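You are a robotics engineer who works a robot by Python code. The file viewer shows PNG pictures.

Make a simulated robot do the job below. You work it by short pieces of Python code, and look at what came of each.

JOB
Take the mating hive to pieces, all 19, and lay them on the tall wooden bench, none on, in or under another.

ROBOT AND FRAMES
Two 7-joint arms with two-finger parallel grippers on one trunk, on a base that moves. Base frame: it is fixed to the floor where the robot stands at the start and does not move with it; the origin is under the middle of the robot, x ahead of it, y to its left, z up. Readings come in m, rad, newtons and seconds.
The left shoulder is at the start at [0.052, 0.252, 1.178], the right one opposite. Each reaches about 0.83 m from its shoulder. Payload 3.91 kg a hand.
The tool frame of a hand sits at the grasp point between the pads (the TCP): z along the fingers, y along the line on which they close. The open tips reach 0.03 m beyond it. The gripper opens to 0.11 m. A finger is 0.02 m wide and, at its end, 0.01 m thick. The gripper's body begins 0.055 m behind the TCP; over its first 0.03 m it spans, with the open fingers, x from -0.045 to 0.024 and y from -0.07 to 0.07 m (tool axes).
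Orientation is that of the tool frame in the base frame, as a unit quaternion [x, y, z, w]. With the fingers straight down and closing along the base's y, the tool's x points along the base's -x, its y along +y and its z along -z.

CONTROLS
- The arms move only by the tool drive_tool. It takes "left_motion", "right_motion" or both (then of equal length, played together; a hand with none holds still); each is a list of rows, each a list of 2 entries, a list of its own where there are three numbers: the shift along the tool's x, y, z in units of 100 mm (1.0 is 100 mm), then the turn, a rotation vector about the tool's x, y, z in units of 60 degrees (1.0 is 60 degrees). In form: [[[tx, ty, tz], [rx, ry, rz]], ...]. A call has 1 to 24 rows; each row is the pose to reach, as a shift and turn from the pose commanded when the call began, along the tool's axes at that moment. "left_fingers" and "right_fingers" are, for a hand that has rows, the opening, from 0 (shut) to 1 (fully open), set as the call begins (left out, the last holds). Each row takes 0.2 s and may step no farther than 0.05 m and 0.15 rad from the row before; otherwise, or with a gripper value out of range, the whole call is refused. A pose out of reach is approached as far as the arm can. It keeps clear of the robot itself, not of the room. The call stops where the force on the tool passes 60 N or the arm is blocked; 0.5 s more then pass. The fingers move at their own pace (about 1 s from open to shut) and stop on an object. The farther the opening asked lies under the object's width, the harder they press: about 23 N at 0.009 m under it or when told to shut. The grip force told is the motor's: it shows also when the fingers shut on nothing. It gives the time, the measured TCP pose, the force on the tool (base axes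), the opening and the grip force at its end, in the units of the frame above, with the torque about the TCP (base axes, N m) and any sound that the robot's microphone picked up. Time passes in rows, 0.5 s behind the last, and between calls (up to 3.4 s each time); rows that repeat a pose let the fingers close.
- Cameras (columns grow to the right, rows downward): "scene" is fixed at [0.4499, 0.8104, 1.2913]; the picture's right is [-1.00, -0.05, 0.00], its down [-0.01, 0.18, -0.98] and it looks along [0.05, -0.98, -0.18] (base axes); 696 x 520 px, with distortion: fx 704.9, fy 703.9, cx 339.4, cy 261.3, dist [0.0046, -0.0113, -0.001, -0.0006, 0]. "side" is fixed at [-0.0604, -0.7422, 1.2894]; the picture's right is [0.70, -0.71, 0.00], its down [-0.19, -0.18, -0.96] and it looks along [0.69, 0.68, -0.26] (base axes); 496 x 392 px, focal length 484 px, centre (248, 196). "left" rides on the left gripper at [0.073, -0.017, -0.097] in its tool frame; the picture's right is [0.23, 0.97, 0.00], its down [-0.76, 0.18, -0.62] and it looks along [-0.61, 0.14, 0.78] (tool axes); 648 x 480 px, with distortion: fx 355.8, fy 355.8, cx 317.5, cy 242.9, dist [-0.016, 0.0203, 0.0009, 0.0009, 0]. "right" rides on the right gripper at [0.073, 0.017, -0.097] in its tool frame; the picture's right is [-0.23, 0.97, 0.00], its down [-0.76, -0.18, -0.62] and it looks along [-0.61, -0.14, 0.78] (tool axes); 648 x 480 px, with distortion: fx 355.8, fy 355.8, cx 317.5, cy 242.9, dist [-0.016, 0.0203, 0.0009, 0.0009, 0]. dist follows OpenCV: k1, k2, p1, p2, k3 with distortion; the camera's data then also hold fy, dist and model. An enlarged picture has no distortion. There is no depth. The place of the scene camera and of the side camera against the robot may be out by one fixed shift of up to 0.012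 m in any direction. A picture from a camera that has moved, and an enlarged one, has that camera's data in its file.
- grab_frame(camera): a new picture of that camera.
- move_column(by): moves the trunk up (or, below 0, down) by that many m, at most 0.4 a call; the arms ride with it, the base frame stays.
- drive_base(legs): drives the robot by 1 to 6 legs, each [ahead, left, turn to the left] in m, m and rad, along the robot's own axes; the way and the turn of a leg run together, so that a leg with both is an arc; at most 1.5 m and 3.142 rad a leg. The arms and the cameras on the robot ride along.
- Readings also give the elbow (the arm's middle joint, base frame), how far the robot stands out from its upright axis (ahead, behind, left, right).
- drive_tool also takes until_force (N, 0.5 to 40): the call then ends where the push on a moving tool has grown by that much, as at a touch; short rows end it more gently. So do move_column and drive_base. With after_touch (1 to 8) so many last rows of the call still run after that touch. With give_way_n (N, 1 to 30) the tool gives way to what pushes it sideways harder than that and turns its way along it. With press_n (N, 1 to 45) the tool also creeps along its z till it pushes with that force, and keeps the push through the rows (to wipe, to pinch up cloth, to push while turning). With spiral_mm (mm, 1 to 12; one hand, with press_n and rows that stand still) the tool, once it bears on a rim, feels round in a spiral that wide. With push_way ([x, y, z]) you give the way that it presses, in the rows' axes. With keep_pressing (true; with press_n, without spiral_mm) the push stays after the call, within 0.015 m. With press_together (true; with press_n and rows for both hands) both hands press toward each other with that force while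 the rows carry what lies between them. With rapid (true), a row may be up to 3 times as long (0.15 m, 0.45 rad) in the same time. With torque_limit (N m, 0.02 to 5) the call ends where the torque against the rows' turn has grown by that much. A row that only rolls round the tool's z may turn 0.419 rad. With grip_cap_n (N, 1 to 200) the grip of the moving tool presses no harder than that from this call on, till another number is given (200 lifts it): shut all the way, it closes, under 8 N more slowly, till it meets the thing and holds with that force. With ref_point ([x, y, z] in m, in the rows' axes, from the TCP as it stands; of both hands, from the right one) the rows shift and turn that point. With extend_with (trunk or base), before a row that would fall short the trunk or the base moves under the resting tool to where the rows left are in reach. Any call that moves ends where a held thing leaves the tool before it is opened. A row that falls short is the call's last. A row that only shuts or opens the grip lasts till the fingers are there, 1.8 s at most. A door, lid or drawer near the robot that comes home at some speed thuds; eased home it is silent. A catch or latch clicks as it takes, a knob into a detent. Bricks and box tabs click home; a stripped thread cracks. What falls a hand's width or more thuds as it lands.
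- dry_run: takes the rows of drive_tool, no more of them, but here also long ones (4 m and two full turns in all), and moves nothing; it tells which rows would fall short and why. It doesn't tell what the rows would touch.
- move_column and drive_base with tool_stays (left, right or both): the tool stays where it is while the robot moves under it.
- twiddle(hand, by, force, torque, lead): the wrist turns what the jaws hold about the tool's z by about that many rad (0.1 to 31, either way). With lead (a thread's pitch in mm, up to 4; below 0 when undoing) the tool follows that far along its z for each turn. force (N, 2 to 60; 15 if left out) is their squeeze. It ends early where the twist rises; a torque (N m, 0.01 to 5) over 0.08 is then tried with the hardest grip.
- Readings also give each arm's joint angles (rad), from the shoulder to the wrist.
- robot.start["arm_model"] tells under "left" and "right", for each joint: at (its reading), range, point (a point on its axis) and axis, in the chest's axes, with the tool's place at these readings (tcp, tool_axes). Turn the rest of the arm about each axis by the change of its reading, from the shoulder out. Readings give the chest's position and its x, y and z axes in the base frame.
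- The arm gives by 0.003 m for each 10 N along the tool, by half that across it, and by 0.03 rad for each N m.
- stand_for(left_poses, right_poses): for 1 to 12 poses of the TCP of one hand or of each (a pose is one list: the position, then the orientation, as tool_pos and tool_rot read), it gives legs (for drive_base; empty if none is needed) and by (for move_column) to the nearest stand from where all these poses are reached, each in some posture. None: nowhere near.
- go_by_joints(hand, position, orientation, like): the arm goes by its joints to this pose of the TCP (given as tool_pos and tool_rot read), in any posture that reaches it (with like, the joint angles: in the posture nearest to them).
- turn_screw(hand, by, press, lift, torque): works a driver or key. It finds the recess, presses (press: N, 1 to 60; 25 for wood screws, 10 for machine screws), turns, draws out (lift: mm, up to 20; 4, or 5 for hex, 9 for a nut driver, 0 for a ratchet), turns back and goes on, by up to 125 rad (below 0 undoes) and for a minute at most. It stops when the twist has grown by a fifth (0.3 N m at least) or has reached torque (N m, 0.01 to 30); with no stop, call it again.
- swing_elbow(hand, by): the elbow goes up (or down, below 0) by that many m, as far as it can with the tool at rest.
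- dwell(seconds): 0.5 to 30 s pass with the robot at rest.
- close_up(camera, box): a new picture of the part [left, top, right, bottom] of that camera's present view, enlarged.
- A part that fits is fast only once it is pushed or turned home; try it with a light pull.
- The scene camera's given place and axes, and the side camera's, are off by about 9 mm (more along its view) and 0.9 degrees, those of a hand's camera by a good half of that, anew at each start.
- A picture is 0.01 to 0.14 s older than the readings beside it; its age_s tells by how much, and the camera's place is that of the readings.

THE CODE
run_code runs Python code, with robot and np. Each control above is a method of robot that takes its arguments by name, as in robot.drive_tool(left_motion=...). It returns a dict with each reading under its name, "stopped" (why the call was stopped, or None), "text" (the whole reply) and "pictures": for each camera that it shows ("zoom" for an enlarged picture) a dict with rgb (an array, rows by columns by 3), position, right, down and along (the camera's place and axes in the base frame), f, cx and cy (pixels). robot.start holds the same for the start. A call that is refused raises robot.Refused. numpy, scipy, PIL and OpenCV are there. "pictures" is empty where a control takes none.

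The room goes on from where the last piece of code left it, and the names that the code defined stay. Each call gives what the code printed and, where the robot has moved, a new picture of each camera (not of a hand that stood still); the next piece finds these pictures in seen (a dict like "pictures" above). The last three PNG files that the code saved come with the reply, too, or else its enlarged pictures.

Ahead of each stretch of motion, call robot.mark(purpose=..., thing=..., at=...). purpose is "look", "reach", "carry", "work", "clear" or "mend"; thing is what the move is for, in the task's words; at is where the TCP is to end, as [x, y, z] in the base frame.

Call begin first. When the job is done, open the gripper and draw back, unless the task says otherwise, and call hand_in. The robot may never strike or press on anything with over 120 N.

Request:
begin()

```text
The code runs in /workdir/runs/start0.
time_s: 0.0
left_tool_pos: [0.4125, 0.3558, 1.2835]
left_tool_rot: [-0.001, 1.0, 0.001, 0.0]
left_ft_force: [-0.1, 0.4, 0.4]
left_ft_torque: [-0.02, 0.01, -0.01]
left_width: 0.11
left_finger_force: 0.0
left_joint angles: [-0.086, 2.199, 1.0, 1.658, -0.953, 1.885, -2.506]
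left_elbow: [0.1665, 0.5103, 1.3624]
right_tool_pos: [0.2671, -0.3397, 1.3099]
right_tool_rot: [0.0, 1.0, 0.0, -0.001]
right_ft_force: [-0.2, 1.2, -0.7]
right_ft_torque: [0.03, -0.01, 0.01]
right_width: 0.1101
right_finger_force: 0.1
right_joint angles: [0.646, 2.262, 0.459, 2.002, -0.613, 1.819, -2.501]
right_elbow: [0.0215, -0.5012, 1.3997]
trunk travel left (down, up): [-0.437, 0.077]
robot x, y, heading: [0.0006, 0.0016, -0.002]
stands out: [0.463, 0.28, 0.584, 0.581]
chest position: [0.0329, -0.0001, 1.186]
chest axes: [[0.9241, 0.0, -0.3822], [0.0, 1.0, 0.0], [0.3822, 0.0, 0.9241]]
at 0 s; pictures: scene, right, left, side
```

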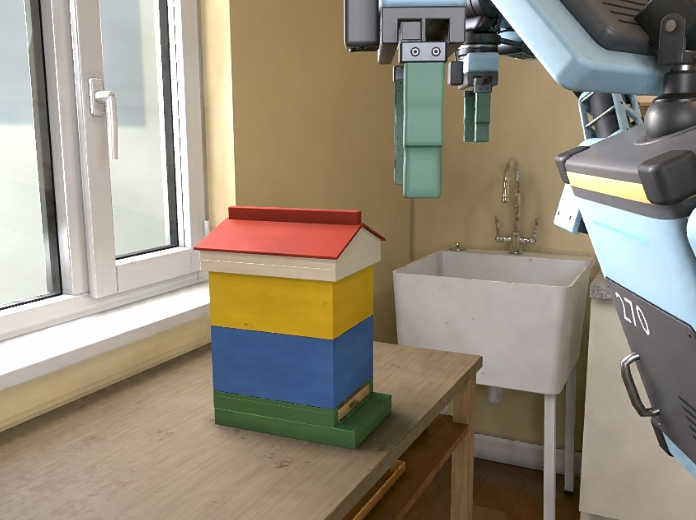

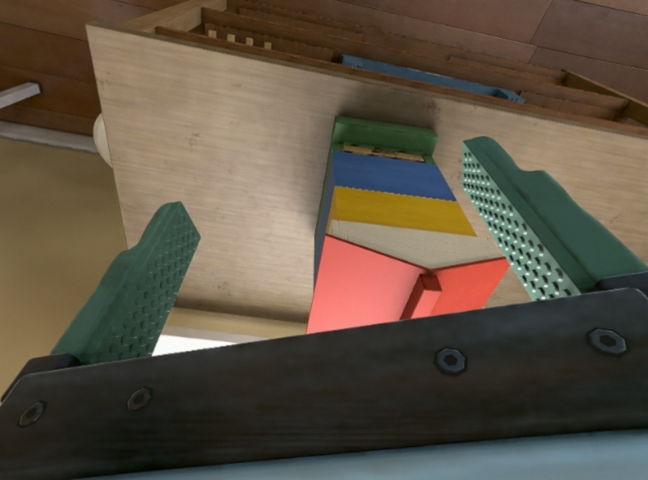

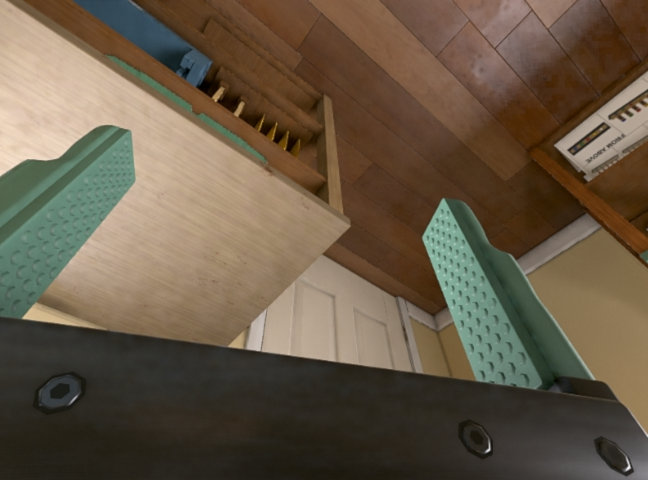

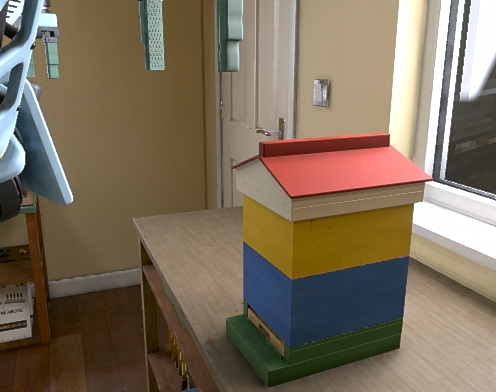

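```python
import json
print(robot.start.keys())
print(json.dumps(robot.start['arm_model'], indent=0, default=str)[:3000])
from PIL import Image
def save(p,name):
    Image.fromarray(np.asarray(p['rgb']).astype(np.uint8)).save(name)
r=robot.close_up(camera='scene',box=[170,180,430,470]); save(r['pictures']['zoom'],'z1.png')
r=robot.close_up(camera='side',box=[200,110,450,392]); save(r['pictures']['zoom'],'z2.png')
r=robot.close_up(camera='left',box=[540,60,648,200]); save(r['pictures']['zoom'],'z3.png')
print({k:(v if k!='rgb' else v.shape) for k,v in r['pictures']['zoom'].items()})
print({k:(v if k!='rgb' else v.shape) for k,v in robot.start['pictures']['left'].items()})
```

```text
dict_keys(['stopped', 'text', 'time_s', 'left_tool_pos', 'left_tool_rot', 'left_ft_force', 'left_ft_torque', 'left_width', 'left_finger_force', 'left_joint angles', 'left_elbow', 'right_tool_pos', 'right_tool_rot', 'right_ft_force', 'right_ft_torque', 'right_width', 'right_finger_force', 'right_joint angles', 'right_elbow', 'trunk travel left (down, up)', 'robot x, y, heading', 'stands out', 'chest position', 'chest axes', 'pictures', 'arm_model'])
{
"left": {
"at": [
-0.08517,
2.19859,
1.00025,
1.65876,
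-0.95278,
1.88478,
-2.50594
],
"range": [
[
-1.15192,
2.96706
],
[
-0.40143,
2.56563
],
[
-2.56563,
2.56563
],
[
0.03491,
2.51327
],
[
-2.86234,
2.86234
],
[
-2.00713,
2.00713
],
[
-3.00197,
3.00197
]
],
"point": [
[
0.02,
0.182,
0.0
],
[
0.02,
0.252,
0.0
],
[
0.025,
0.3328,
0.0584
],
[
0.0545,
0.5065,
0.2137
],
[
0.1155,
0.474,
0.2898
],
[
0.2387,
0.3563,
0.4107
],
[
0.2597,
0.3562,
0.3599
]
],
"axis": [
[
0.0,
-1.0,
0.0
],
[
0.9964,
0.0,
-0.0852
],
[
-0.05,
-0.8093,
-0.5852
],
[
0.8013,
0.3172,
-0.5072
],
[
-0.5894,
0.5636,
-0.5788
],
[
0.5477,
0.8055,
0.2265
],
[
-0.3827,
0.0004,
0.9239
]
],
"slides": [
false,
false,
false,
false,
false,
false,
false
],
"tcp": [
0.3114,
0.3562,
0.2352
],
"tool_axes": [
[
-0.9239,
-0.0013,
-0.3827
],
[
-0.001,
1.0,
-0.0009
],
[
0.3827,
-0.0004,
-0.9239
]
]
},
"right": {
"at": [
0.64507,
2.26212,
0.45955,
2.00189,
-0.61279,
1.81933,
-2.50175
],
"range": [
[
-1.15192,
2.96706
],
[
-0.40143,
2.56563
],
[
-2.56563,
2.56563
],
[
0.03491,
2.51327
],
[
-2.86234,
2.86234
],
[
-2.00713,
2.00713
],
[
-3.00197,
3.00197
]
],
"point": [
[
0.02,
-0.182,
0.0
],
[
0.02,
-0.252,
0.0
],
[
-0.0183,
-0.3289,
0.0509
],
[
-0.0922,
-0.4999,
0.1939
],
[
-0.0349,
-0.4605,
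0.2696
],
[
0.0955,
-0.3395,
0.3792
],
[
0.1165,
-0.3395,
0.3284
]
],
"axis": [
[
0.0,
-1.0,
0.0
],
[
-0.7991,
0.0,
-0.6012
],
[
-0.3833,
-0.7704,
0.5095
],
[
-0.7696,
0.5714,
0.2851
],
[
0.6242,
0.5788,
0.5248
],
[
-0.552,
0.8021,
-0.2282
],
[
0.3824,
0.0003,
-0.924
]
],
"slides": [
false,
false,
false,
false,
false,
false,
false
],
"tcp": [
0.1681,
-0.3395,
0.2036
],
"tool_axes": [
[
-0.924,
-0.0002,
-0.3824
],
[
-0.0003,
1.0,
0.0002
],
[
0.3824,
0.0003,
-0.924
]
]
}
}
{'position': array([0.3391, 0.3394, 1.382 ]), 'right': array([-2.291e-01,  9.734e-01, -2.000e-04]), 'down': array([0.7615, 0.1794, 0.6227]), 'along': array([ 0.6063,  0.1426, -0.7824]), 'f': 1219.7, 'cx': -487.0, 'cy': 628.6, 'age_s': 0.052, 'rgb': (481, 648, 3)}
{'position': array([0.3391, 0.3394, 1.382 ]), 'right': array([-2.291e-01,  9.734e-01, -2.000e-04]), 'down': array([0.7615, 0.1794, 0.6227]), 'along': array([ 0.6063,  0.1426, -0.7824]), 'f': 355.8, 'cx': 317.5, 'cy': 242.9, 'fy': 355.8, 'dist': array([-0.016 ,  0.0203,  0.0009,  0.0009,  0.    ]), 'model': 'radial', 'age_s': 0.052, 'rgb': (480, 648, 3)}
at 0 s; pictures: z1.png, z2.png, z3.png
```

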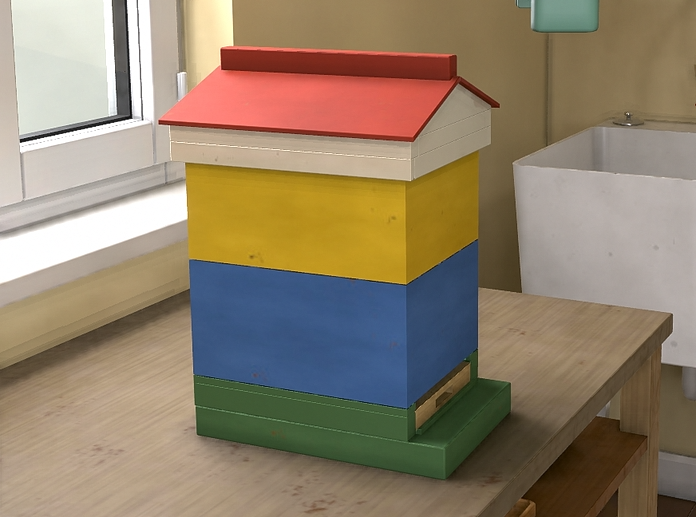

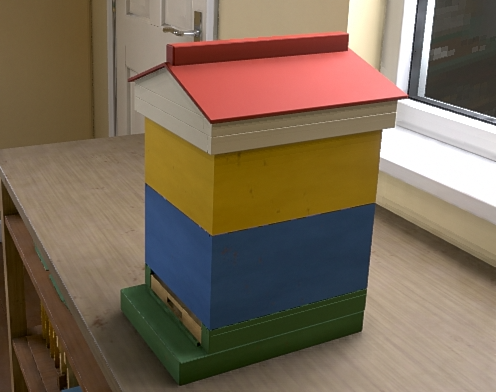

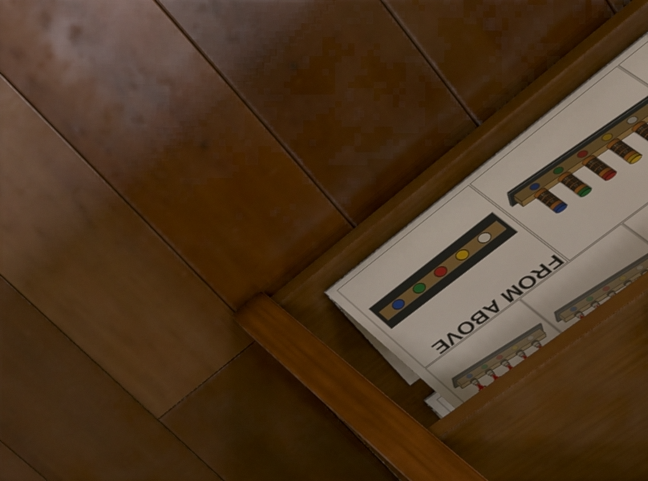

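```python
import cv2
from scipy.spatial.transform import Rotation as R
from scipy.optimize import least_squares
np.set_printoptions(precision=4, suppress=True, linewidth=150)
def Kof(p):
    return np.array([[p['f'],0,p['cx']],[0,p.get('fy',p['f']),p['cy']],[0,0,1.]])
def Rof(p):
    return np.array([p['right'],p['down'],p['along']],float)
def ray(p,uv):
    d=p.get('dist',None)
    d=np.zeros(5) if d is None else np.array(d,float)
    n=cv2.undistortPoints(np.array([[uv]],float),Kof(p),d)[0,0]
    v=Rof(p).T@np.array([n[0],n[1],1.]); return np.array(p['position'],float), v/np.linalg.norm(v)
def proj(p,X):
    X=np.atleast_2d(np.array(X,float))
    d=p.get('dist',None); d=np.zeros(5) if d is None else np.array(d,float)
    Xc=(X-np.array(p['position']))@Rof(p).T
    uv,_=cv2.projectPoints(Xc,np.zeros(3),np.zeros(3),Kof(p),d)
    return uv[:,0,:]
def tri(*obs):
    A=np.zeros((3,3));b=np.zeros(3);rs=[]
    for p,uv in obs:
        o,v=ray(p,uv);M=np.eye(3)-np.outer(v,v);A+=M;b+=M@o;rs.append((o,M))
    X=np.linalg.solve(A,b)
    return X,[round(float(np.linalg.norm(M@(X-o))),4) for o,M in rs]
def onz(p,uv,z):
    o,v=ray(p,uv);return o+v*(z-o[2])/v[2]
def onplane(p,uv,n,d):
    o,v=ray(p,uv);n=np.array(n,float);return o+v*(d-n@o)/(n@v)
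S=robot.start['pictures']
for k in S: print(k,{a:(v if a!='rgb' else v.shape) for a,v in S[k].items()})
sc,sd,L0,R0=S['scene'],S['side'],S['left'],S['right']
print('green near-right corner top', tri((sd,(267,371)),(sc,(391,395)),(R0,(335,117))))
print('green near-left corner top', tri((sd,(226,319)),(sc,(355,431)),(R0,(437,131))))
print('ridge near top', tri((sd,(261,142)),(sc,(359,210))))
print('roof near-right eave', tri((sd,(290,196)),(sc,(385,239)),(R0,(326,236))))
print('roof near-left eave', tri((sd,(231,165)),(sc,(337,258)),(R0,(508,259))))
print('bench near right', tri((sc,(482,356)),(R0,(86,25))))
print('bench near left', tri((sd,(133,218)),(L0,(350,224))))
def up(p,box,name,s=4):
    im=Image.fromarray(np.asarray(p['rgb']).astype(np.uint8)).crop(box)
    im=im.resize((im.width*s,im.height*s),Image.LANCZOS); im.save(name)
r=robot.close_up(camera='right',box=[290,90,530,340]); zR=r['pictures']['zoom']; save(zR,'z1.png')
r=robot.close_up(camera='scene',box=[310,360,410,460]); zS=r['pictures']['zoom']; save(zS,'z2.png')
r=robot.close_up(camera='side',box=[215,290,315,390]); zD=r['pictures']['zoom']; save(zD,'z3.png')
```

```text
scene {'position': array([0.4499, 0.8104, 1.2913]), 'right': array([-0.9989, -0.0461,  0.    ]), 'down': array([-0.0085,  0.1839, -0.9829]), 'along': array([ 0.0453, -0.9819, -0.1841]), 'f': 704.9, 'cx': 339.4, 'cy': 261.3, 'fy': 703.9, 'dist': array([ 0.0046, -0.0113, -0.001 , -0.0006,  0.    ]), 'model': 'radial', 'age_s': 0.097, 'rgb': (520, 696, 3)}
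right {'position': array([ 0.1946, -0.323 ,  1.4059]), 'right': array([0.2259, 0.9742, 0.0004]), 'down': array([ 0.7618, -0.177 ,  0.6232]), 'along': array([ 0.6071, -0.1405, -0.7821]), 'f': 355.8, 'cx': 317.5, 'cy': 242.9, 'fy': 355.8, 'dist': array([-0.016 ,  0.0203,  0.0009,  0.0009,  0.    ]), 'model': 'radial', 'age_s': 0.038, 'rgb': (480, 648, 3)}
left {'position': array([0.3391, 0.3394, 1.382 ]), 'right': array([-0.2291,  0.9734, -0.0002]), 'down': array([0.7615, 0.1794, 0.6227]), 'along': array([ 0.6063,  0.1426, -0.7824]), 'f': 355.8, 'cx': 317.5, 'cy': 242.9, 'fy': 355.8, 'dist': array([-0.016 ,  0.0203,  0.0009,  0.0009,  0.    ]), 'model': 'radial', 'age_s': 0.052, 'rgb': (480, 648, 3)}
side {'position': array([-0.0604, -0.7422,  1.2894]), 'right': array([ 0.7031, -0.7111,  0.    ]), 'down': array([-0.1868, -0.1847, -0.9649]), 'along': array([ 0.6861,  0.6784, -0.2627]), 'f': 483.7, 'cx': 248.0, 'cy': 196.0, 'age_s': 0.104, 'rgb': (392, 496, 3)}
green near-right corner top (array([ 0.4017, -0.3325,  0.8471]), [0.009, 0.0129, 0.0144])
green near-left corner top (array([ 0.4607, -0.1776,  0.8476]), [0.0077, 0.0114, 0.0134])
ridge near top (array([ 0.4697, -0.2449,  1.1742]), [0.002, 0.002])
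roof near-right eave (array([ 0.4192, -0.357 ,  1.1155]), [0.0106, 0.0094, 0.0094])
roof near-left eave (array([ 0.4924, -0.1685,  1.117 ]), [0.0132, 0.0074, 0.0101])
bench near right (array([ 0.199 , -0.6693,  0.8053]), [0.0089, 0.0089])
bench near left (array([0.6935, 0.4876, 0.842 ]), [0.0057, 0.0057])
at 0 s; pictures: z1.png, z2.png, z3.png
```

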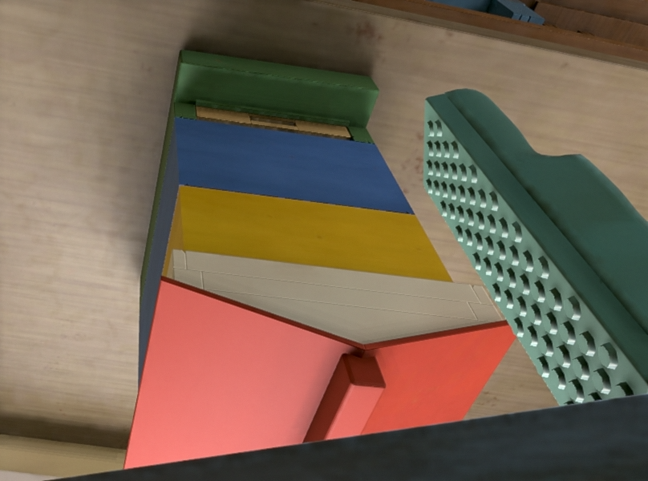

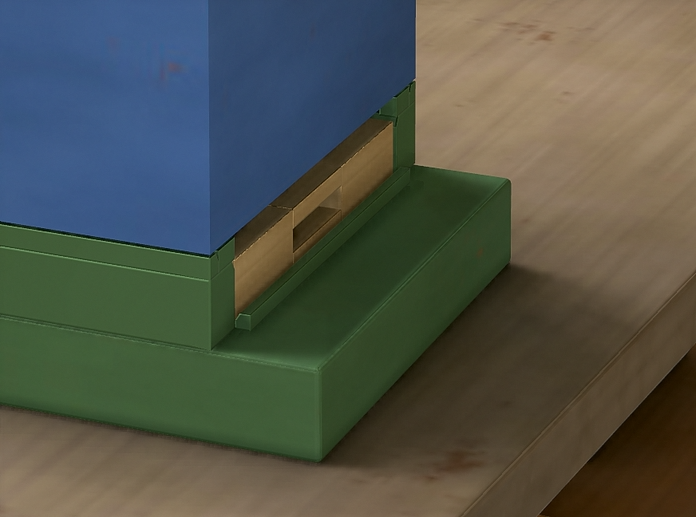

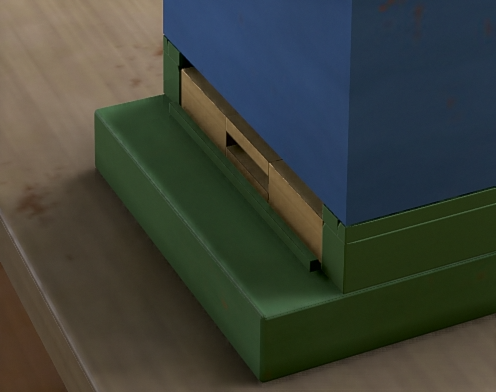

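```python
r=robot.close_up(camera='scene',box=[185,190,395,347]); zS1=r['pictures']['zoom']; save(zS1,'z1.png')
r=robot.close_up(camera='scene',box=[195,305,405,462]); zS2=r['pictures']['zoom']; save(zS2,'z2.png')
r=robot.close_up(camera='side',box=[220,120,440,294]); zD1=r['pictures']['zoom']; save(zD1,'z3.png')
r=robot.close_up(camera='side',box=[210,230,415,392]); zD2=r['pictures']['zoom']; save(zD2,'z4.png')
for z in (zS1,zS2,zD1,zD2): print(z['rgb'].shape,z['f'],z['cx'],z['cy'])
save(zS1,'z1.png');save(zS2,'z2.png');save(zD1,'z3.png')
```

```text
(517, 696, 3) 2319.1 510.3 234.8
(517, 696, 3) 2316.6 477.3 -143.9
(392, 496, 3) 1089.8 63.3 171.2
(392, 496, 3) 1170.4 91.9 -82.2
at 0 s; pictures: z1.png, z2.png, z3.png
```

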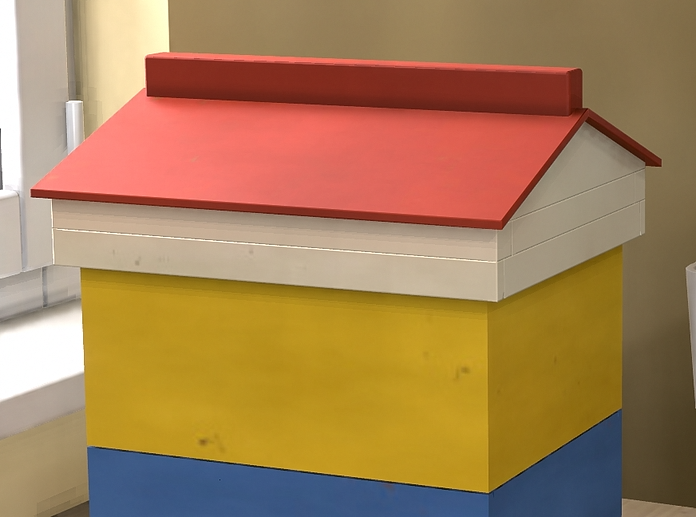

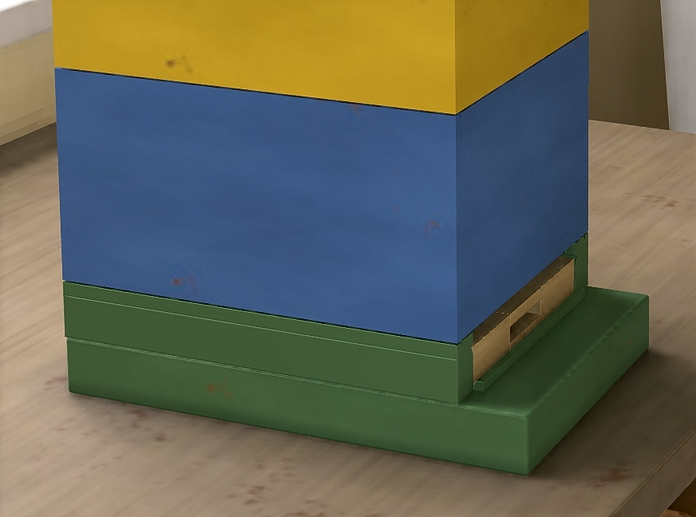

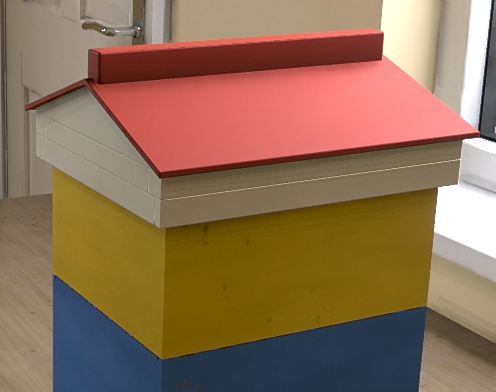

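View /workdir/runs/start0/z4.png

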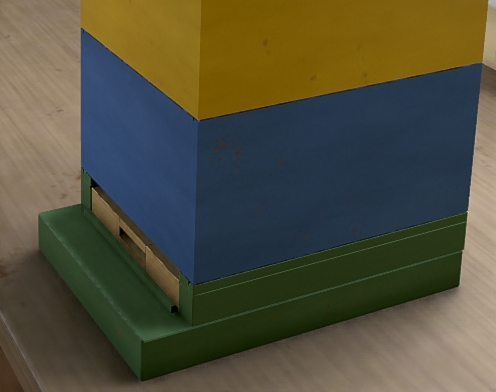

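```python
r=robot.close_up(camera='scene',box=[370,100,510,205]); zSF=r['pictures']['zoom']; save(zSF,'z1.png')
r=robot.close_up(camera='side',box=[120,0,250,100]); zDF=r['pictures']['zoom']; save(zDF,'z2.png')
r=robot.close_up(camera='side',box=[0,10,100,90]); zDF2=r['pictures']['zoom']; save(zDF2,'z3.png')
def Tof(rd,h):
    return np.array(rd[h+'_tool_pos'],float), R.from_quat(rd[h+'_tool_rot']).as_matrix()
for h in ('left','right'):
    p,M=Tof(robot.start,h)
    pts=np.array([[sx*0.01,sy*w,0.03] for sy in (-1,1) for w in (0.055,0.065) for sx in (-1,1)])@M.T+p
    print(h); print(np.c_[pts,proj(zSF,pts),proj(zDF,pts),proj(zDF2,pts),proj(S[h],pts)].round(3))
```

```text
left
[[   0.423    0.301    1.253  200.543  409.035 -219.494  310.989  306.064  350.411  179.835  186.013]
 [   0.403    0.301    1.253  338.36   409.491 -253.932  311.862  261.836  351.533  179.503  140.492]
 [   0.423    0.291    1.253  196.884  404.136 -211.467  311.452  316.373  351.007  154.702  181.121]
 [   0.403    0.291    1.253  332.066  404.575 -246.025  312.338  271.991  352.143  152.056  134.691]
 [   0.422    0.411    1.254  252.724  478.883 -301.407  306.261  200.865  344.339  428.987  234.77 ]
 [   0.402    0.411    1.254  428.157  479.616 -334.55   307.017  158.3    345.31   448.828  197.802]
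 [   0.422    0.421    1.254  258.909  487.161 -308.318  305.862  191.989  343.826  449.299  238.771]
 [   0.402    0.421    1.254  438.805  487.931 -341.346  306.608  149.572  344.785  470.582  202.479]]
right
[[   0.277   -0.395    1.28   525.03   178.837  449.687  284.054 1165.481  315.82   202.797  236.127]
 [   0.257   -0.395    1.28   584.46   178.745  391.608  285.054 1090.891  317.104  182.453  198.755]
 [   0.277   -0.405    1.28   520.817  178.554  477.468  284.622 1201.16   316.549  182.282  240.127]
 [   0.257   -0.405    1.28   579.751  178.462  419.361  285.655 1126.535  317.875  160.466  203.455]
 [   0.277   -0.285    1.28   576.486  182.295  189.791  278.741  831.702  308.996  456.136  187.133]
 [   0.257   -0.285    1.28   641.966  182.196  133.154  279.463  758.964  309.923  456.687  140.814]
 [   0.277   -0.275    1.28   581.684  182.644  169.654  278.329  805.84   308.467  481.862  182.193]
 [   0.257   -0.275    1.28   647.776  182.545  113.217  279.031  733.359  309.369  484.845  134.915]]
at 0 s; pictures: z1.png, z2.png, z3.png
```

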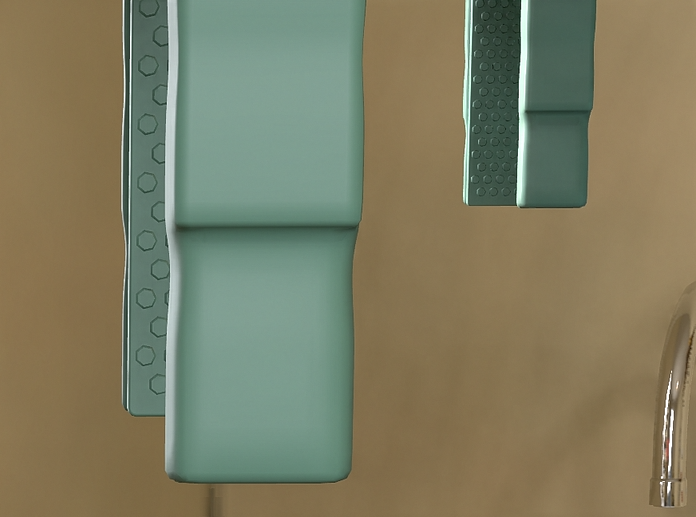

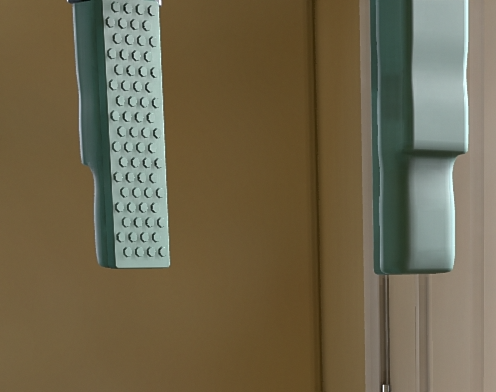

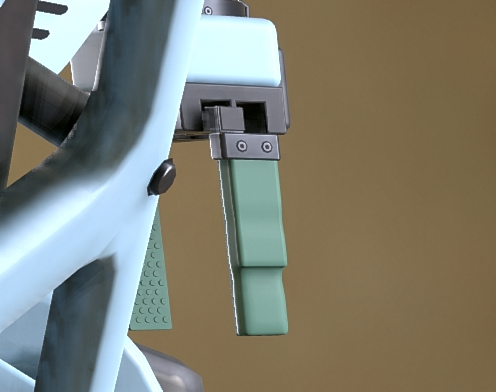

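```python
def two(cam,b1,b2):
    a=robot.close_up(camera=cam,box=b1)['pictures']['zoom']; b=robot.close_up(camera=cam,box=b2)['pictures']['zoom']
    return a,b
zL1,zL2=two('left',[60,110,195,210],[380,175,515,275])
zR1,zR2=two('right',[120,180,255,280],[420,115,555,215])
save(zL1,'z1.png');save(zL2,'z2.png');save(zR1,'z3.png');save(zR2,'z4.png')
Image.fromarray(np.hstack([zL1['rgb'],zL2['rgb']]).astype(np.uint8)).save('a.png')
Image.fromarray(np.hstack([zR1['rgb'],zR2['rgb']]).astype(np.uint8)).save('b.png')
print(zL1['rgb'].shape)
```

```text
(481, 648, 3)
at 0 s; pictures: z4.png, a.png, b.png
```

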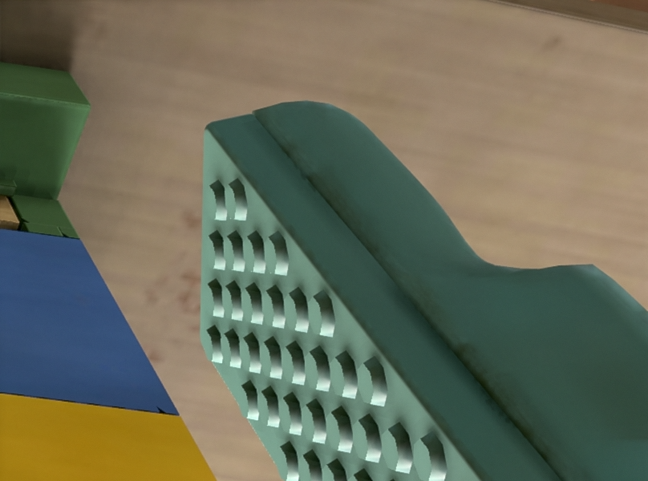

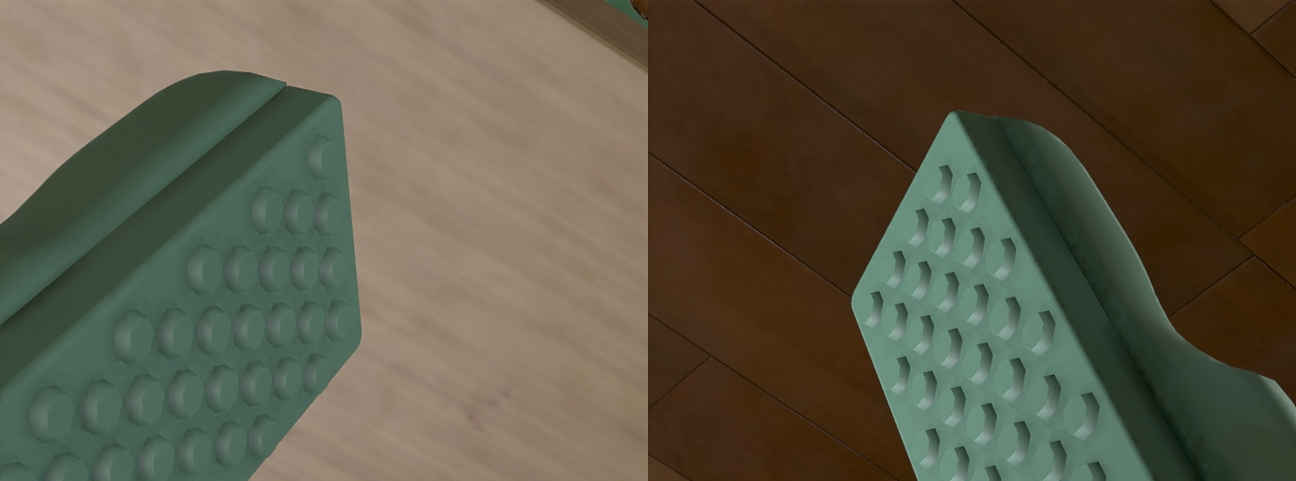

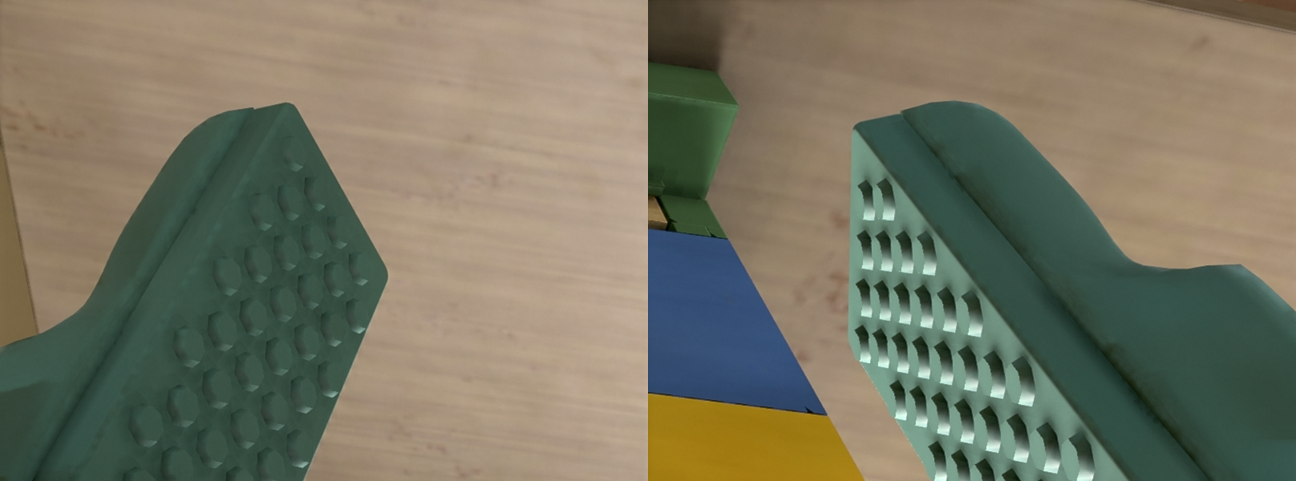

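```python
CORR={k:np.zeros(6) for k in ('scene','side','left','right')}
def fix(p,cam,c=None):
    c=CORR[cam] if c is None else c
    Rm=Rof(p); q=dict(p)
    q['position']=np.array(p['position'])+Rm.T@c[:3]
    Rn=R.from_rotvec(c[3:]).as_matrix().T@Rm
    q['right'],q['down'],q['along']=Rn
    return q
names='cx cy yaw zb a b z1 z2 z3 z4 ar br ae be ze ah bh zh al'.split()
x0=dict(cx=.56,cy=-.29,yaw=-.4,zb=.81,a=.11,b=.08,z1=.84,z2=.87,z3=.97,z4=1.06,ar=.12,br=.09,ae=.125,be=.1,ze=1.1,ah=.11,bh=.008,zh=1.17,al=.14)
OBS=[]
def add(cam,p,lst):
    for e,uv in lst: OBS.append((cam,p,e,uv))
add('scene',zS1,[('ah,bh,zh',(146,57)),('-ah,bh,zh',(570,70)),('-ah,-bh,zh',(582,69)),('ae,be,ze',(31,190)),('-ae,be,ze',(503,221)),('-ae,-be,ze',(661,160)),('ar,br,z4',(53,265)),('-ar,br,z4',(498,302)),('-ar,-br,z4',(645,234)),('a,b,z3',(87,447)),('-a,b,z3',(489,493)),('-a,-b,z3',(622,409))])
add('scene',zS2,[('a,b,z3',(55,68)),('-a,b,z3',(456,114)),('-a,-b,z3',(589,31)),('a,b,z2',(63,281)),('-a,b,z2',(458,344)),('-a,-b,z2',(587,232)),('a,b,z1',(66,337)),('-al,b,z1',(527,416)),('-al,-b,z1',(649,295)),('a,b,zb',(69,392)),('-al,b,zb',(528,475)),('-al,-b,zb',(649,349)),('-a,b,z1',(459,404))])
add('side',zD1,[('-ah,bh,zh',(88,50)),('-ah,-bh,zh',(99,52)),('ah,-bh,zh',(383,32)),('-ae,be,ze',(25,105)),('-ae,-be,ze',(161,173)),('ae,-be,ze',(479,132)),('-ar,br,z4',(37,155)),('-ar,-br,z4',(160,228)),('ar,-br,z4',(458,183)),('-a,b,z3',(53,274)),('-a,-b,z3',(162,360)),('a,-b,z3',(426,307))])
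add('side',zD2,[('-a,b,z3',(81,28)),('-a,-b,z3',(198,121)),('a,-b,z3',(482,64)),('-a,b,z2',(82,168)),('-a,-b,z2',(194,284)),('a,-b,z2',(467,212)),('-al,b,z1',(38,214)),('-al,-b,z1',(141,342)),('a,-b,z1',(463,250)),('-al,b,zb',(39,250)),('-al,-b,zb',(141,381)),('a,-b,zb',(459,286))])
add('right',zR,[('-al,-b,zb',(182,49)),('-al,b,z1',(379,90)),('-al,b,zb',(372,76)),('-a,-b,z2',(175,117)),('-a,-b,z3',(179,184)),('-a,b,z3',(414,214)),('-ar,-br,z4',(174,250)),('-ar,br,z4',(484,285)),('-ae,-be,ze',(161,278)),('-ah,-bh,zh',(354,385)),('-ah,bh,zh',(385,388))])
add('right',zR2,[('-al,b,z1',(90,104)),('-al,b,zb',(70,69)),('-a,b,z2',(80,238)),('-a,b,z3',(180,415))])
def fp(h,sx,y,rd=robot.start):
    p,M=Tof(rd,h); return p+M@np.array([sx*0.01,y,0.03])
FO=[('left',zL1,fp('left',1,-.055),(341,93)),('left',zL1,fp('left',-1,-.055),(363,342)),('left',zL2,fp('left',1,.055),(305,107)),('left',zL2,fp('left',-1,.055),(201,301)),
('right',zR1,fp('right',1,-.055),(292,99)),('right',zR1,fp('right',-1,-.055),(390,275)),('right',zR2,fp('right',1,.055),(205,123)),('right',zR2,fp('right',-1,.055),(200,343)),
('scene',zSF,fp('left',-1,.055),(165,476)),('scene',zSF,fp('left',1,.065),(353,483)),('scene',zSF,fp('left',-1,-.055),(129,415)),('scene',zSF,fp('right',-1,-.055),(468,206)),('scene',zSF,fp('right',-1,.055),(518,207)),('scene',zSF,fp('right',1,.065),(588,208)),
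('side',zDF,fp('right',-1,.055),(170,267)),('side',zDF,fp('right',1,.055),(116,268)),('side',zDF,fp('right',1,-.055),(373,274)),('side',zDF,fp('right',-1,-.065),(457,273)),('side',zDF2,fp('left',-1,-.065),(288,334)),('side',zDF2,fp('left',1,-.055),(236,335)),('side',zDF2,fp('left',-1,.055),(172,329))]
cams=['scene','side','left','right']
def H2B(d,u,v,z):
    c,s=np.cos(d['yaw']),np.sin(d['yaw']); return np.array([d['cx']+c*u-s*v,d['cy']+s*u+c*v,z])
def res(x,verbose=False):
    d=dict(zip(names,x)); C={k:x[len(names)+6*i:len(names)+6*i+6] for i,k in enumerate(cams)}
    out=[]
    for cam,p,e,uv in OBS:
        X=H2B(d,*eval(e,{},d)); r=proj(fix(p,cam,C[cam]),X)[0]-uv; out+=list(r/1.5)
        if verbose: print(cam,e,r.round(1))
    for cam,p,X,uv in FO:
        r=proj(fix(p,cam,C[cam]),X)[0]-uv; out+=list(r/4)
        if verbose: print(cam,X,r.round(1))
    for k in cams:
        s=1 if k in('scene','side') else .6
        out+=list(C[k]/(s*np.array([.008,.008,.012,.012,.012,.012])))
    return np.array(out)
sol=least_squares(res,np.r_[[x0[n] for n in names],np.zeros(24)],loss='soft_l1')
res(sol.x,True)
HV=dict(zip(names,sol.x)); print({k:round(v,4) for k,v in HV.items()})
for i,k in enumerate(cams): CORR[k]=sol.x[len(names)+6*i:len(names)+6*i+6]; print(k,CORR[k])
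cov=np.linalg.inv(sol.jac.T@sol.jac); print(np.sqrt(np.diag(cov)))
```

```text
scene ah,bh,zh [-0.3 -1.6]
scene -ah,bh,zh [-0.6  1.8]
scene -ah,-bh,zh [-0.7 -0.3]
scene ae,be,ze [-0.2 -0.3]
scene -ae,be,ze [-0.4  0.1]
scene -ae,-be,ze [0.2 0.1]
scene ar,br,z4 [ 0.7 -0.4]
scene -ar,br,z4 [ 0.7 -1.2]
scene -ar,-br,z4 [ 0.  -0.6]
scene a,b,z3 [ 1.2 -0.3]
scene -a,b,z3 [0.6 0.7]
scene -a,-b,z3 [-1.   0.4]
scene a,b,z3 [ 0.7 -0.2]
scene -a,b,z3 [0.6 0.8]
scene -a,-b,z3 [-1.1 -0.5]
scene a,b,z2 [ 0.7 -0.2]
scene -a,b,z2 [ 0.2 -0.2]
scene -a,-b,z2 [0.3 0.4]
scene a,b,z1 [-0.1  0.4]
scene -al,b,z1 [0.7 0.4]
scene -al,-b,z1 [-0.   0.1]
scene a,b,zb [-1.   0.3]
scene -al,b,zb [-0.2  0.9]
scene -al,-b,zb [-0.4 -1.3]
scene -a,b,z1 [-0.3  0.6]
side -ah,bh,zh [ 1.1 -0.8]
side -ah,-bh,zh [0.3 0.6]
side ah,-bh,zh [ 0.8 -0.1]
side -ae,be,ze [-0.   0.9]
side -ae,-be,ze [-0.8 -0.2]
side ae,-be,ze [0.5 0.8]
side -ar,br,z4 [-0.5  1.2]
side -ar,-br,z4 [0.2 0.6]
side ar,-br,z4 [0.7 1.1]
side -a,b,z3 [ 0.1 -0.4]
side -a,-b,z3 [-0.1  0.3]
side a,-b,z3 [ 0.  -0.8]
side -a,b,z3 [-0.1 -0.2]
side -a,-b,z3 [-0.3 -0.1]
side a,-b,z3 [-0.6 -1.2]
side -a,b,z2 [-1.1 -1. ]
side -a,-b,z2 [-1.   0.9]
side a,-b,z2 [-0.1 -0.7]
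side -al,b,z1 [-0.1 -1. ]
side -al,-b,z1 [ 1.  -0.6]
side a,-b,z1 [ 0.1 -0.3]
side -al,b,zb [-0.7 -1.8]
side -al,-b,zb [0.3 1.4]
side a,-b,zb [0.5 0.6]
right -al,-b,zb [-1.7 -0.2]
right -al,b,z1 [ 1.1 -0.5]
right -al,b,zb [-0.8  0.2]
right -a,-b,z2 [ 0.6 -0.5]
right -a,-b,z3 [1.5 0.6]
right -a,b,z3 [0.6 0.3]
right -ar,-br,z4 [-1.3 -0.7]
right -ar,br,z4 [-1.5  0.9]
right -ae,-be,ze [0.2 1.8]
right -ah,-bh,zh [ 1.3 -0.6]
right -ah,bh,zh [ 0.6 -0.5]
right -al,b,z1 [ 2.3 -0.6]
right -al,b,zb [0.3 1.3]
right -a,b,z2 [-1. -0.]
right -a,b,z3 [-1.5 -0.3]
left [0.4026 0.3008 1.2534] [-0.3 -2.2]
left [0.4226 0.3009 1.2534] [1.4 3.7]
left [0.4024 0.4108 1.2536] [ 0.6 -3.6]
left [0.4224 0.4109 1.2536] [-1.7  2.7]
right [ 0.257  -0.3947  1.2799] [-1.5 -2.5]
right [ 0.277  -0.3947  1.2799] [2.6 2.8]
right [ 0.257  -0.2847  1.2799] [-0.4 -4.4]
right [ 0.277  -0.2847  1.2799] [-0.3  4.5]
scene [0.4224 0.4109 1.2536] [ 3.3 -0.2]
scene [0.4024 0.4208 1.2536] [-1.5 -0.7]
scene [0.4226 0.3009 1.2534] [-2.8  1.4]
scene [ 0.277  -0.3947  1.2799] [ 0.3 -0. ]
scene [ 0.277  -0.2847  1.2799] [-0.3  0.6]
scene [ 0.257  -0.2747  1.2799] [ 0.2 -0.7]
side [ 0.277  -0.2847  1.2799] [ 1.6 -0.1]
side [ 0.257  -0.2847  1.2799] [-0.4 -0.6]
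side [ 0.257  -0.3947  1.2799] [-1. -1.]
side [ 0.277  -0.4047  1.2799] [-0.5 -0.1]
side [0.4226 0.2909 1.2534] [0.8 2.3]
side [0.4026 0.3008 1.2534] [-1.8  1.7]
side [0.4224 0.4109 1.2536] [0.2 0.5]
{'cx': np.float64(0.5607), 'cy': np.float64(-0.3166), 'yaw': np.float64(-0.3736), 'zb': np.float64(0.823), 'a': np.float64(0.1073), 'b': np.float64(0.0838), 'z1': np.float64(0.852), 'z2': np.float64(0.8816), 'z3': np.float64(0.9909), 'z4': np.float64(1.0825), 'ar': np.float64(0.1166), 'br': np.float64(0.0933), 'ae': np.float64(0.1223), 'be': np.float64(0.1014), 'ze': np.float64(1.1197), 'ah': np.float64(0.1157), 'bh': np.float64(0.0075), 'zh': np.float64(1.1754), 'al': np.float64(0.1419)}
scene [ 0.0053  0.0055 -0.0021  0.0128  0.0095  0.0073]
side [-0.0007  0.0029 -0.0079 -0.0042  0.0126  0.0009]
left [ 0.0084 -0.0018  0.0183 -0.0009  0.0019 -0.0027]
right [ 0.0002 -0.0019  0.0037 -0.008  -0.0054  0.0017]
[0.0017 0.0011 0.002  0.0027 0.0007 0.0005 0.0025 0.0023 0.0017 0.0013 0.0008 0.0007 0.0009 0.0007 0.001  0.0009 0.0005 0.0008 0.0009 0.0008 0.0007
 0.0059 0.001  0.0011 0.0011 0.0012 0.0015 0.0032 0.0018 0.002  0.0013 0.0011 0.0009 0.0004 0.007  0.0072 0.0037 0.0005 0.0004 0.0005 0.002  0.0028
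 0.0024]
at 0 s; pictures: none, as the robot has not moved
```

```python
ZB=HV['zb']
def ortho(p,z,org,yaw,ur,vr,res=0.002):
    # image: rows = -u (far at top), cols = -v (left at left)
    us=np.arange(ur[1],ur[0],-res); vs=np.arange(vr[1],vr[0],-res)
    U,V=np.meshgrid(us,vs,indexing='ij'); c,s=np.cos(yaw),np.sin(yaw)
    X=np.stack([org[0]+c*U-s*V,org[1]+s*U+c*V,np.full_like(U,z)],-1).reshape(-1,3)
    Xc=(X-np.array(p['position']))@Rof(p).T
    x=Xc[:,0]/Xc[:,2];y=Xc[:,1]/Xc[:,2]
    d=p.get('dist',None); d=np.zeros(5) if d is None else np.array(d,float)
    r2=x*x+y*y; k=1+d[0]*r2+d[1]*r2*r2
    xd=x*k+2*d[2]*x*y+d[3]*(r2+2*x*x); yd=y*k+d[2]*(r2+2*y*y)+2*d[3]*x*y
    mu=p['f']*xd+p['cx']; mv=p.get('fy',p['f'])*yd+p['cy']
    bad=(Xc[:,2]<=0.01)|(r2>3); mu[bad]=-10
    im=cv2.remap(np.asarray(p['rgb']).astype(np.uint8),mu.reshape(U.shape).astype(np.float32),mv.reshape(U.shape).astype(np.float32),cv2.INTER_CUBIC)
    return im
def grid(im,ur,vr,res,step=0.1,col=(255,255,0)):
    im=im.copy()
    for u in np.arange(np.ceil(ur[0]/step)*step,ur[1],step):
        r=int(round((ur[1]-u)/res)); cv2.line(im,(0,r),(im.shape[1],r),col,1); cv2.putText(im,f'{u:.2f}',(2,r-2),0,0.35,col,1)
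    for v in np.arange(np.ceil(vr[0]/step)*step,vr[1],step):
        c=int(round((vr[1]-v)/res)); cv2.line(im,(c,0),(c,im.shape[0]),col,1); cv2.putText(im,f'{v:.2f}',(c+2,10),0,0.35,col,1)
    return im
org=(HV['cx'],HV['cy']); yaw=HV['yaw']
ur=(-.35,.6);vr=(-.6,1.1)
ims=[grid(ortho(fix(S[k],k),ZB,org,yaw,ur,vr,0.0025),ur,vr,0.0025) for k in ('left','right','scene','side')]
Image.fromarray(np.vstack([np.hstack(ims[:2]),np.hstack(ims[2:])])).save('a.png')
def B2H(X):
    c,s=np.cos(yaw),np.sin(yaw); dx,dy=X[0]-org[0],X[1]-org[1]; return np.array([c*dx+s*dy,-s*dx+c*dy,X[2]])
for k,uv in [('scene',(482,356)),('right',(86,25)),('side',(133,218)),('left',(350,224))]:
    print(k,B2H(onz(fix(S[k],k),uv,ZB)))
print(B2H([0,0,0]))
```

```text
scene [-0.2193 -0.4515  0.823 ]
right [-0.2169 -0.4521  0.823 ]
side [-0.1558  0.8125  0.823 ]
left [-0.1584  0.8142  0.823 ]
[-0.6376  0.0901  0.    ]
at 0 s; pictures: a.png
```

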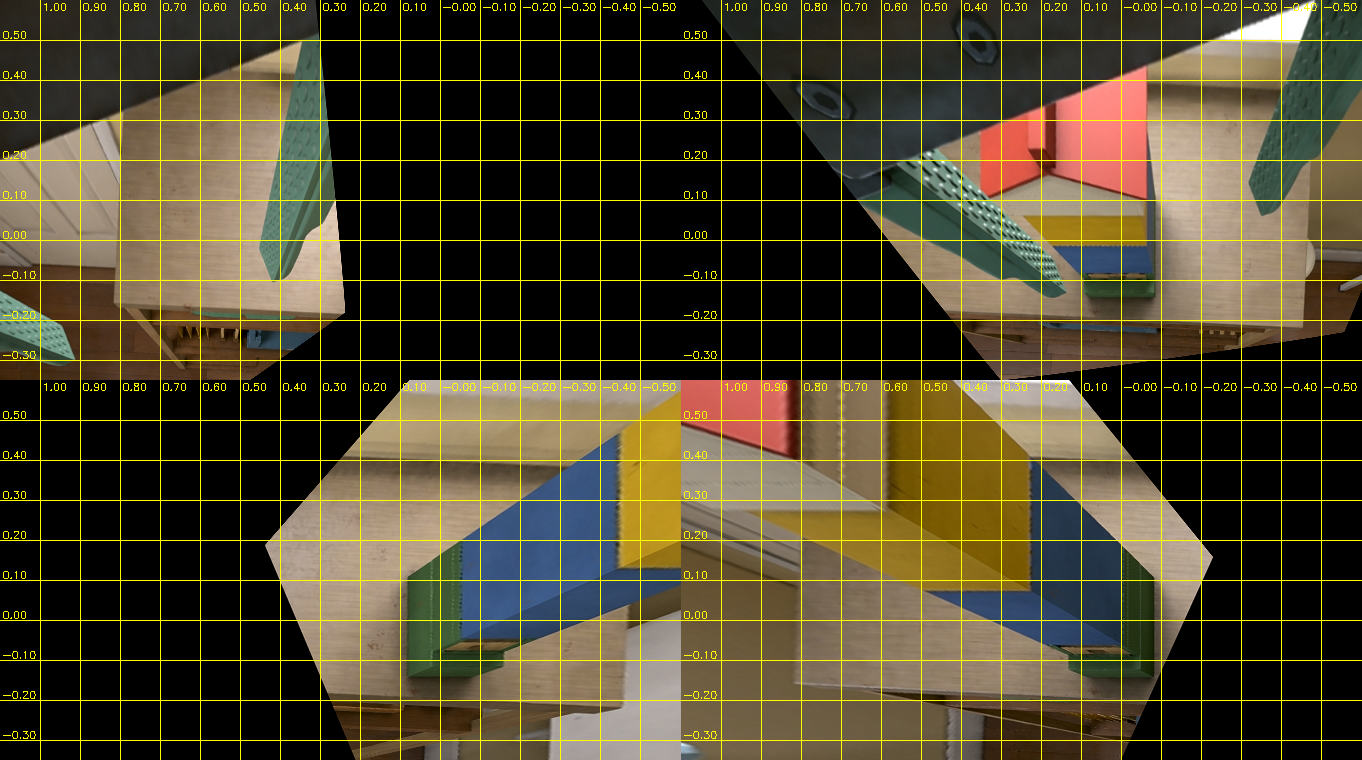

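```python
A=(onz(fix(S['scene'],'scene'),(482,356),ZB)+onz(fix(S['right'],'right'),(86,25),ZB))/2
B=(onz(fix(S['side'],'side'),(133,218),ZB)+onz(fix(S['left'],'left'),(350,224),ZB))/2
eq=(B-A)/np.linalg.norm(B-A); ep=np.array([eq[1],-eq[0],0]); BY=np.arctan2(ep[1],ep[0])
hc=np.array([HV['cx'],HV['cy'],ZB]); BO=A+eq*((hc-A)@eq); BO[2]=0
def W(p,q,z): return BO+ep*p+eq*q+np.array([0,0,z])
def PQ(X): X=np.array(X,float)-BO; return np.array([X@ep,X@eq,X[2]])
print('BY',BY,'A',PQ(A),'B',PQ(B),'hive',PQ(hc),'robot',PQ([0,0,0]))
def Rdown(yaw): # fingers down, closing along the 'y' of a frame turned by yaw; camera on the near side
    return R.from_euler('z',yaw).as_matrix()@np.diag([-1.,1,-1])
def quat(M): return list(R.from_matrix(M).as_quat())
for h in ('left','right'):
  for p,q,z in [(0.197,0,1.19),(0.3,0.,0.9),(0.4,0.3,0.9),(0.5,0.3,0.9),(0.45,-0.3,0.95),(0.56,0.0,0.9),(0.7,0.0,0.9)]:
    try:
        r=robot.stand_for(**{h+'_poses':[list(W(p,q,z))+quat(Rdown(BY))]})
        print(h,p,q,z,r['text'])
    except Exception as e: print(h,p,q,z,'ERR',e)
# sill
for k,uv in [('scene',(0,372)),('scene',(0,391)),('scene',(205,305)),('scene',(208,315)),('side',(412,231)),('side',(496,268)),('side',(496,255))]:
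    o,v=ray(fix(S[k],k),uv); print(k,uv,[PQ(onplane(fix(S[k],k),uv,ep,ep@W(pp,0,0))).round(3) for pp in (0.5,0.55,0.6)])
```

```text
BY -0.42181687291978104 A [ 0.     -0.4617  0.823 ] B [0.     0.8048 0.823 ] hive [ 0.1961 -0.      0.823 ] robot [-0.4451  0.0593  0.    ]
left 0.197 0 1.19 legs: [[0.075, -0.15, 0.0], [0.0, 0.0, -0.524]]
by: 0.0
left 0.3 0.0 0.9 legs: [[0.075, -0.225, 0.0], [0.0, 0.0, -0.524]]
by: -0.1
left 0.4 0.3 0.9 legs: [[0.15, 0.0, 0.0], [0.0, 0.0, -1.047]]
by: -0.1
left 0.5 0.3 0.9 legs: [[0.225, 0.15, 0.0], [0.0, 0.0, -1.571]]
by: -0.1
left 0.45 -0.3 0.95 legs: [[0.0, -0.375, 0.0], [0.0, 0.0, -1.571]]
by: 0.0
left 0.56 0.0 0.9 legs: [[0.075, -0.225, 0.0], [0.0, 0.0, -1.571]]
by: -0.1
left 0.7 0.0 0.9 legs: None
by: None
right 0.197 0 1.19 legs: [[0.075, 0.0, 0.0]]
by: 0.0
right 0.3 0.0 0.9 legs: [[0.075, 0.0, 0.0]]
by: -0.1
right 0.4 0.3 0.9 legs: [[0.225, 0.15, 0.0], [0.0, 0.0, 0.262]]
by: -0.1
right 0.5 0.3 0.9 legs: [[0.225, 0.15, 0.0], [0.0, 0.0, 0.524]]
by: -0.1
right 0.45 -0.3 0.95 legs: [[0.075, -0.225, 0.0], [0.0, 0.0, 0.524]]
by: 0.0
right 0.56 0.0 0.9 legs: [[0.075, -0.225, 0.0], [0.0, 0.0, 1.047]]
by: -0.1
right 0.7 0.0 0.9 legs: None
by: None
scene (0, 372) [array([0.5  , 0.324, 0.956]), array([0.55 , 0.286, 0.937]), array([0.6  , 0.249, 0.918])]
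scene (0, 391) [array([0.5  , 0.327, 0.928]), array([0.55 , 0.29 , 0.908]), array([0.6  , 0.252, 0.887])]
scene (205, 305) [array([ 0.5  , -0.161,  0.951]), array([ 0.55 , -0.226,  0.931]), array([ 0.6  , -0.292,  0.912])]
scene (208, 315) [array([ 0.5  , -0.169,  0.928]), array([ 0.55 , -0.235,  0.907]), array([ 0.6  , -0.301,  0.886])]
side (412, 231) [array([0.5  , 0.137, 0.937]), array([0.55 , 0.193, 0.911]), array([0.6  , 0.249, 0.886])]
side (496, 268) [array([ 0.5  , -0.082,  0.94 ]), array([ 0.55 , -0.041,  0.915]), array([ 0.6  , -0.001,  0.89 ])]
side (496, 255) [array([ 0.5  , -0.078,  0.963]), array([ 0.55 , -0.037,  0.94 ]), array([0.6  , 0.004, 0.917])]
at 0 s; pictures: scene, side
```

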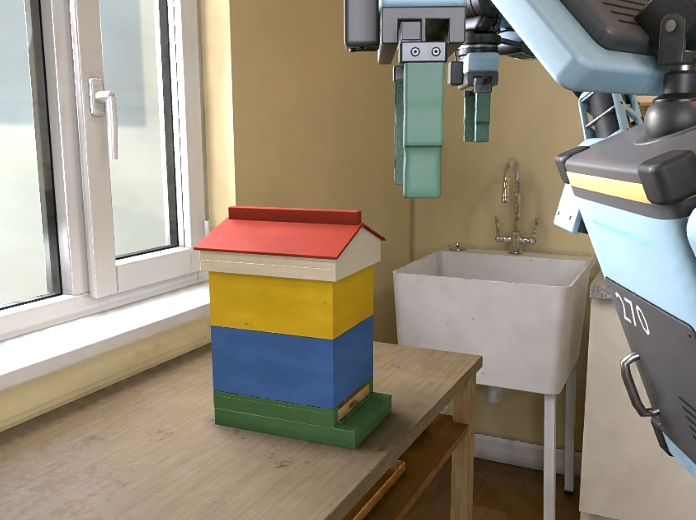

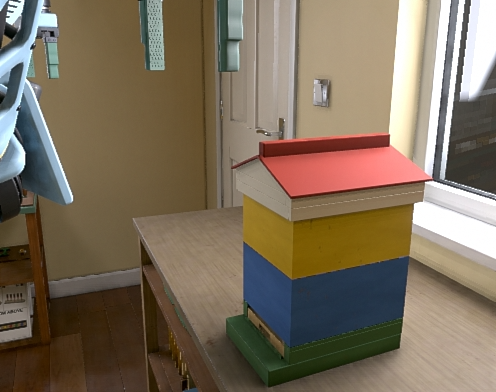

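```python
from scipy.spatial.transform import Slerp
RD=dict(robot.start)
def upd(r):
    for k,v in r.items():
        if k not in('pictures','text','stopped'): RD[k]=v
    return r
def pose(h): return Tof(RD,h)
def row(p0,M0,p,M):
    return [list(map(float,M0.T@(np.array(p)-p0)/0.1)),list(map(float,R.from_matrix(M0.T@M).as_rotvec()/(np.pi/3)))]
def dry(h,poses):
    p0,M0=pose(h)
    return robot.dry_run(**{h+'_motion':[row(p0,M0,p,M) for p,M in poses]})
for x in (0.6,0.65,0.7,0.75,0.8,0.85,0.9):
    r=dry('right',[((x,-0.25,0.93),Rdown(0))]); print(x,r['text'])
print(r.keys())
```

```text
0.6 every row is in reach
0.65 right hand would fall short: row 1 (row 1: joint 1, 2 at its end (1 is at the shoulder); short by 0.05 m and 0.0 rad; another posture of the arm reaches the last pose; with extend_with the robot looks for a place from which the rows are in reach)
0.7 right hand would fall short: row 1 (row 1: joint 1, 2 at its end (1 is at the shoulder); short by 0.108 m and 0.0 rad; the last pose is in reach with the trunk moved by -0.05 m; with extend_with the robot looks for a place from which the rows are in reach)
0.75 right hand would fall short: row 1 (row 1: joint 1, 2 at its end (1 is at the shoulder); short by 0.164 m and 0.0 rad; no clear posture reaches the last pose from here; it does with the base 0.1 m ahead and 0.0 to the left and the trunk moved by -0.15; with extend_with the robot looks for a place from which the rows are in reach)
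0.8 right hand would fall short: row 1 (row 1: joint 2 at its end (1 is at the shoulder); short by 0.22 m and 0.0 rad; no clear posture reaches the last pose from here; it does with the base 0.2 m ahead and 0.0 to the left; with extend_with the robot looks for a place from which the rows are in reach)
0.85 right hand would fall short: row 1 (row 1: joint 2 at its end (1 is at the shoulder); short by 0.275 m and 0.0 rad; no clear posture reaches the last pose from here; it does with the base 0.2 m ahead and 0.0 to the left and the trunk moved by -0.15; with extend_with the robot looks for a place from which the rows are in reach)
0.9 right hand would fall short: row 1 (row 1: joint 2 at its end (1 is at the shoulder); short by 0.329 m and 0.0 rad; no clear posture reaches the last pose from here; it does with the base 0.3 m ahead and 0.0 to the left; with extend_with the robot looks for a place from which the rows are in reach)
dict_keys(['stopped', 'text', 'right hand would fall short', 'pictures'])
at 0 s; pictures: scene, side
```

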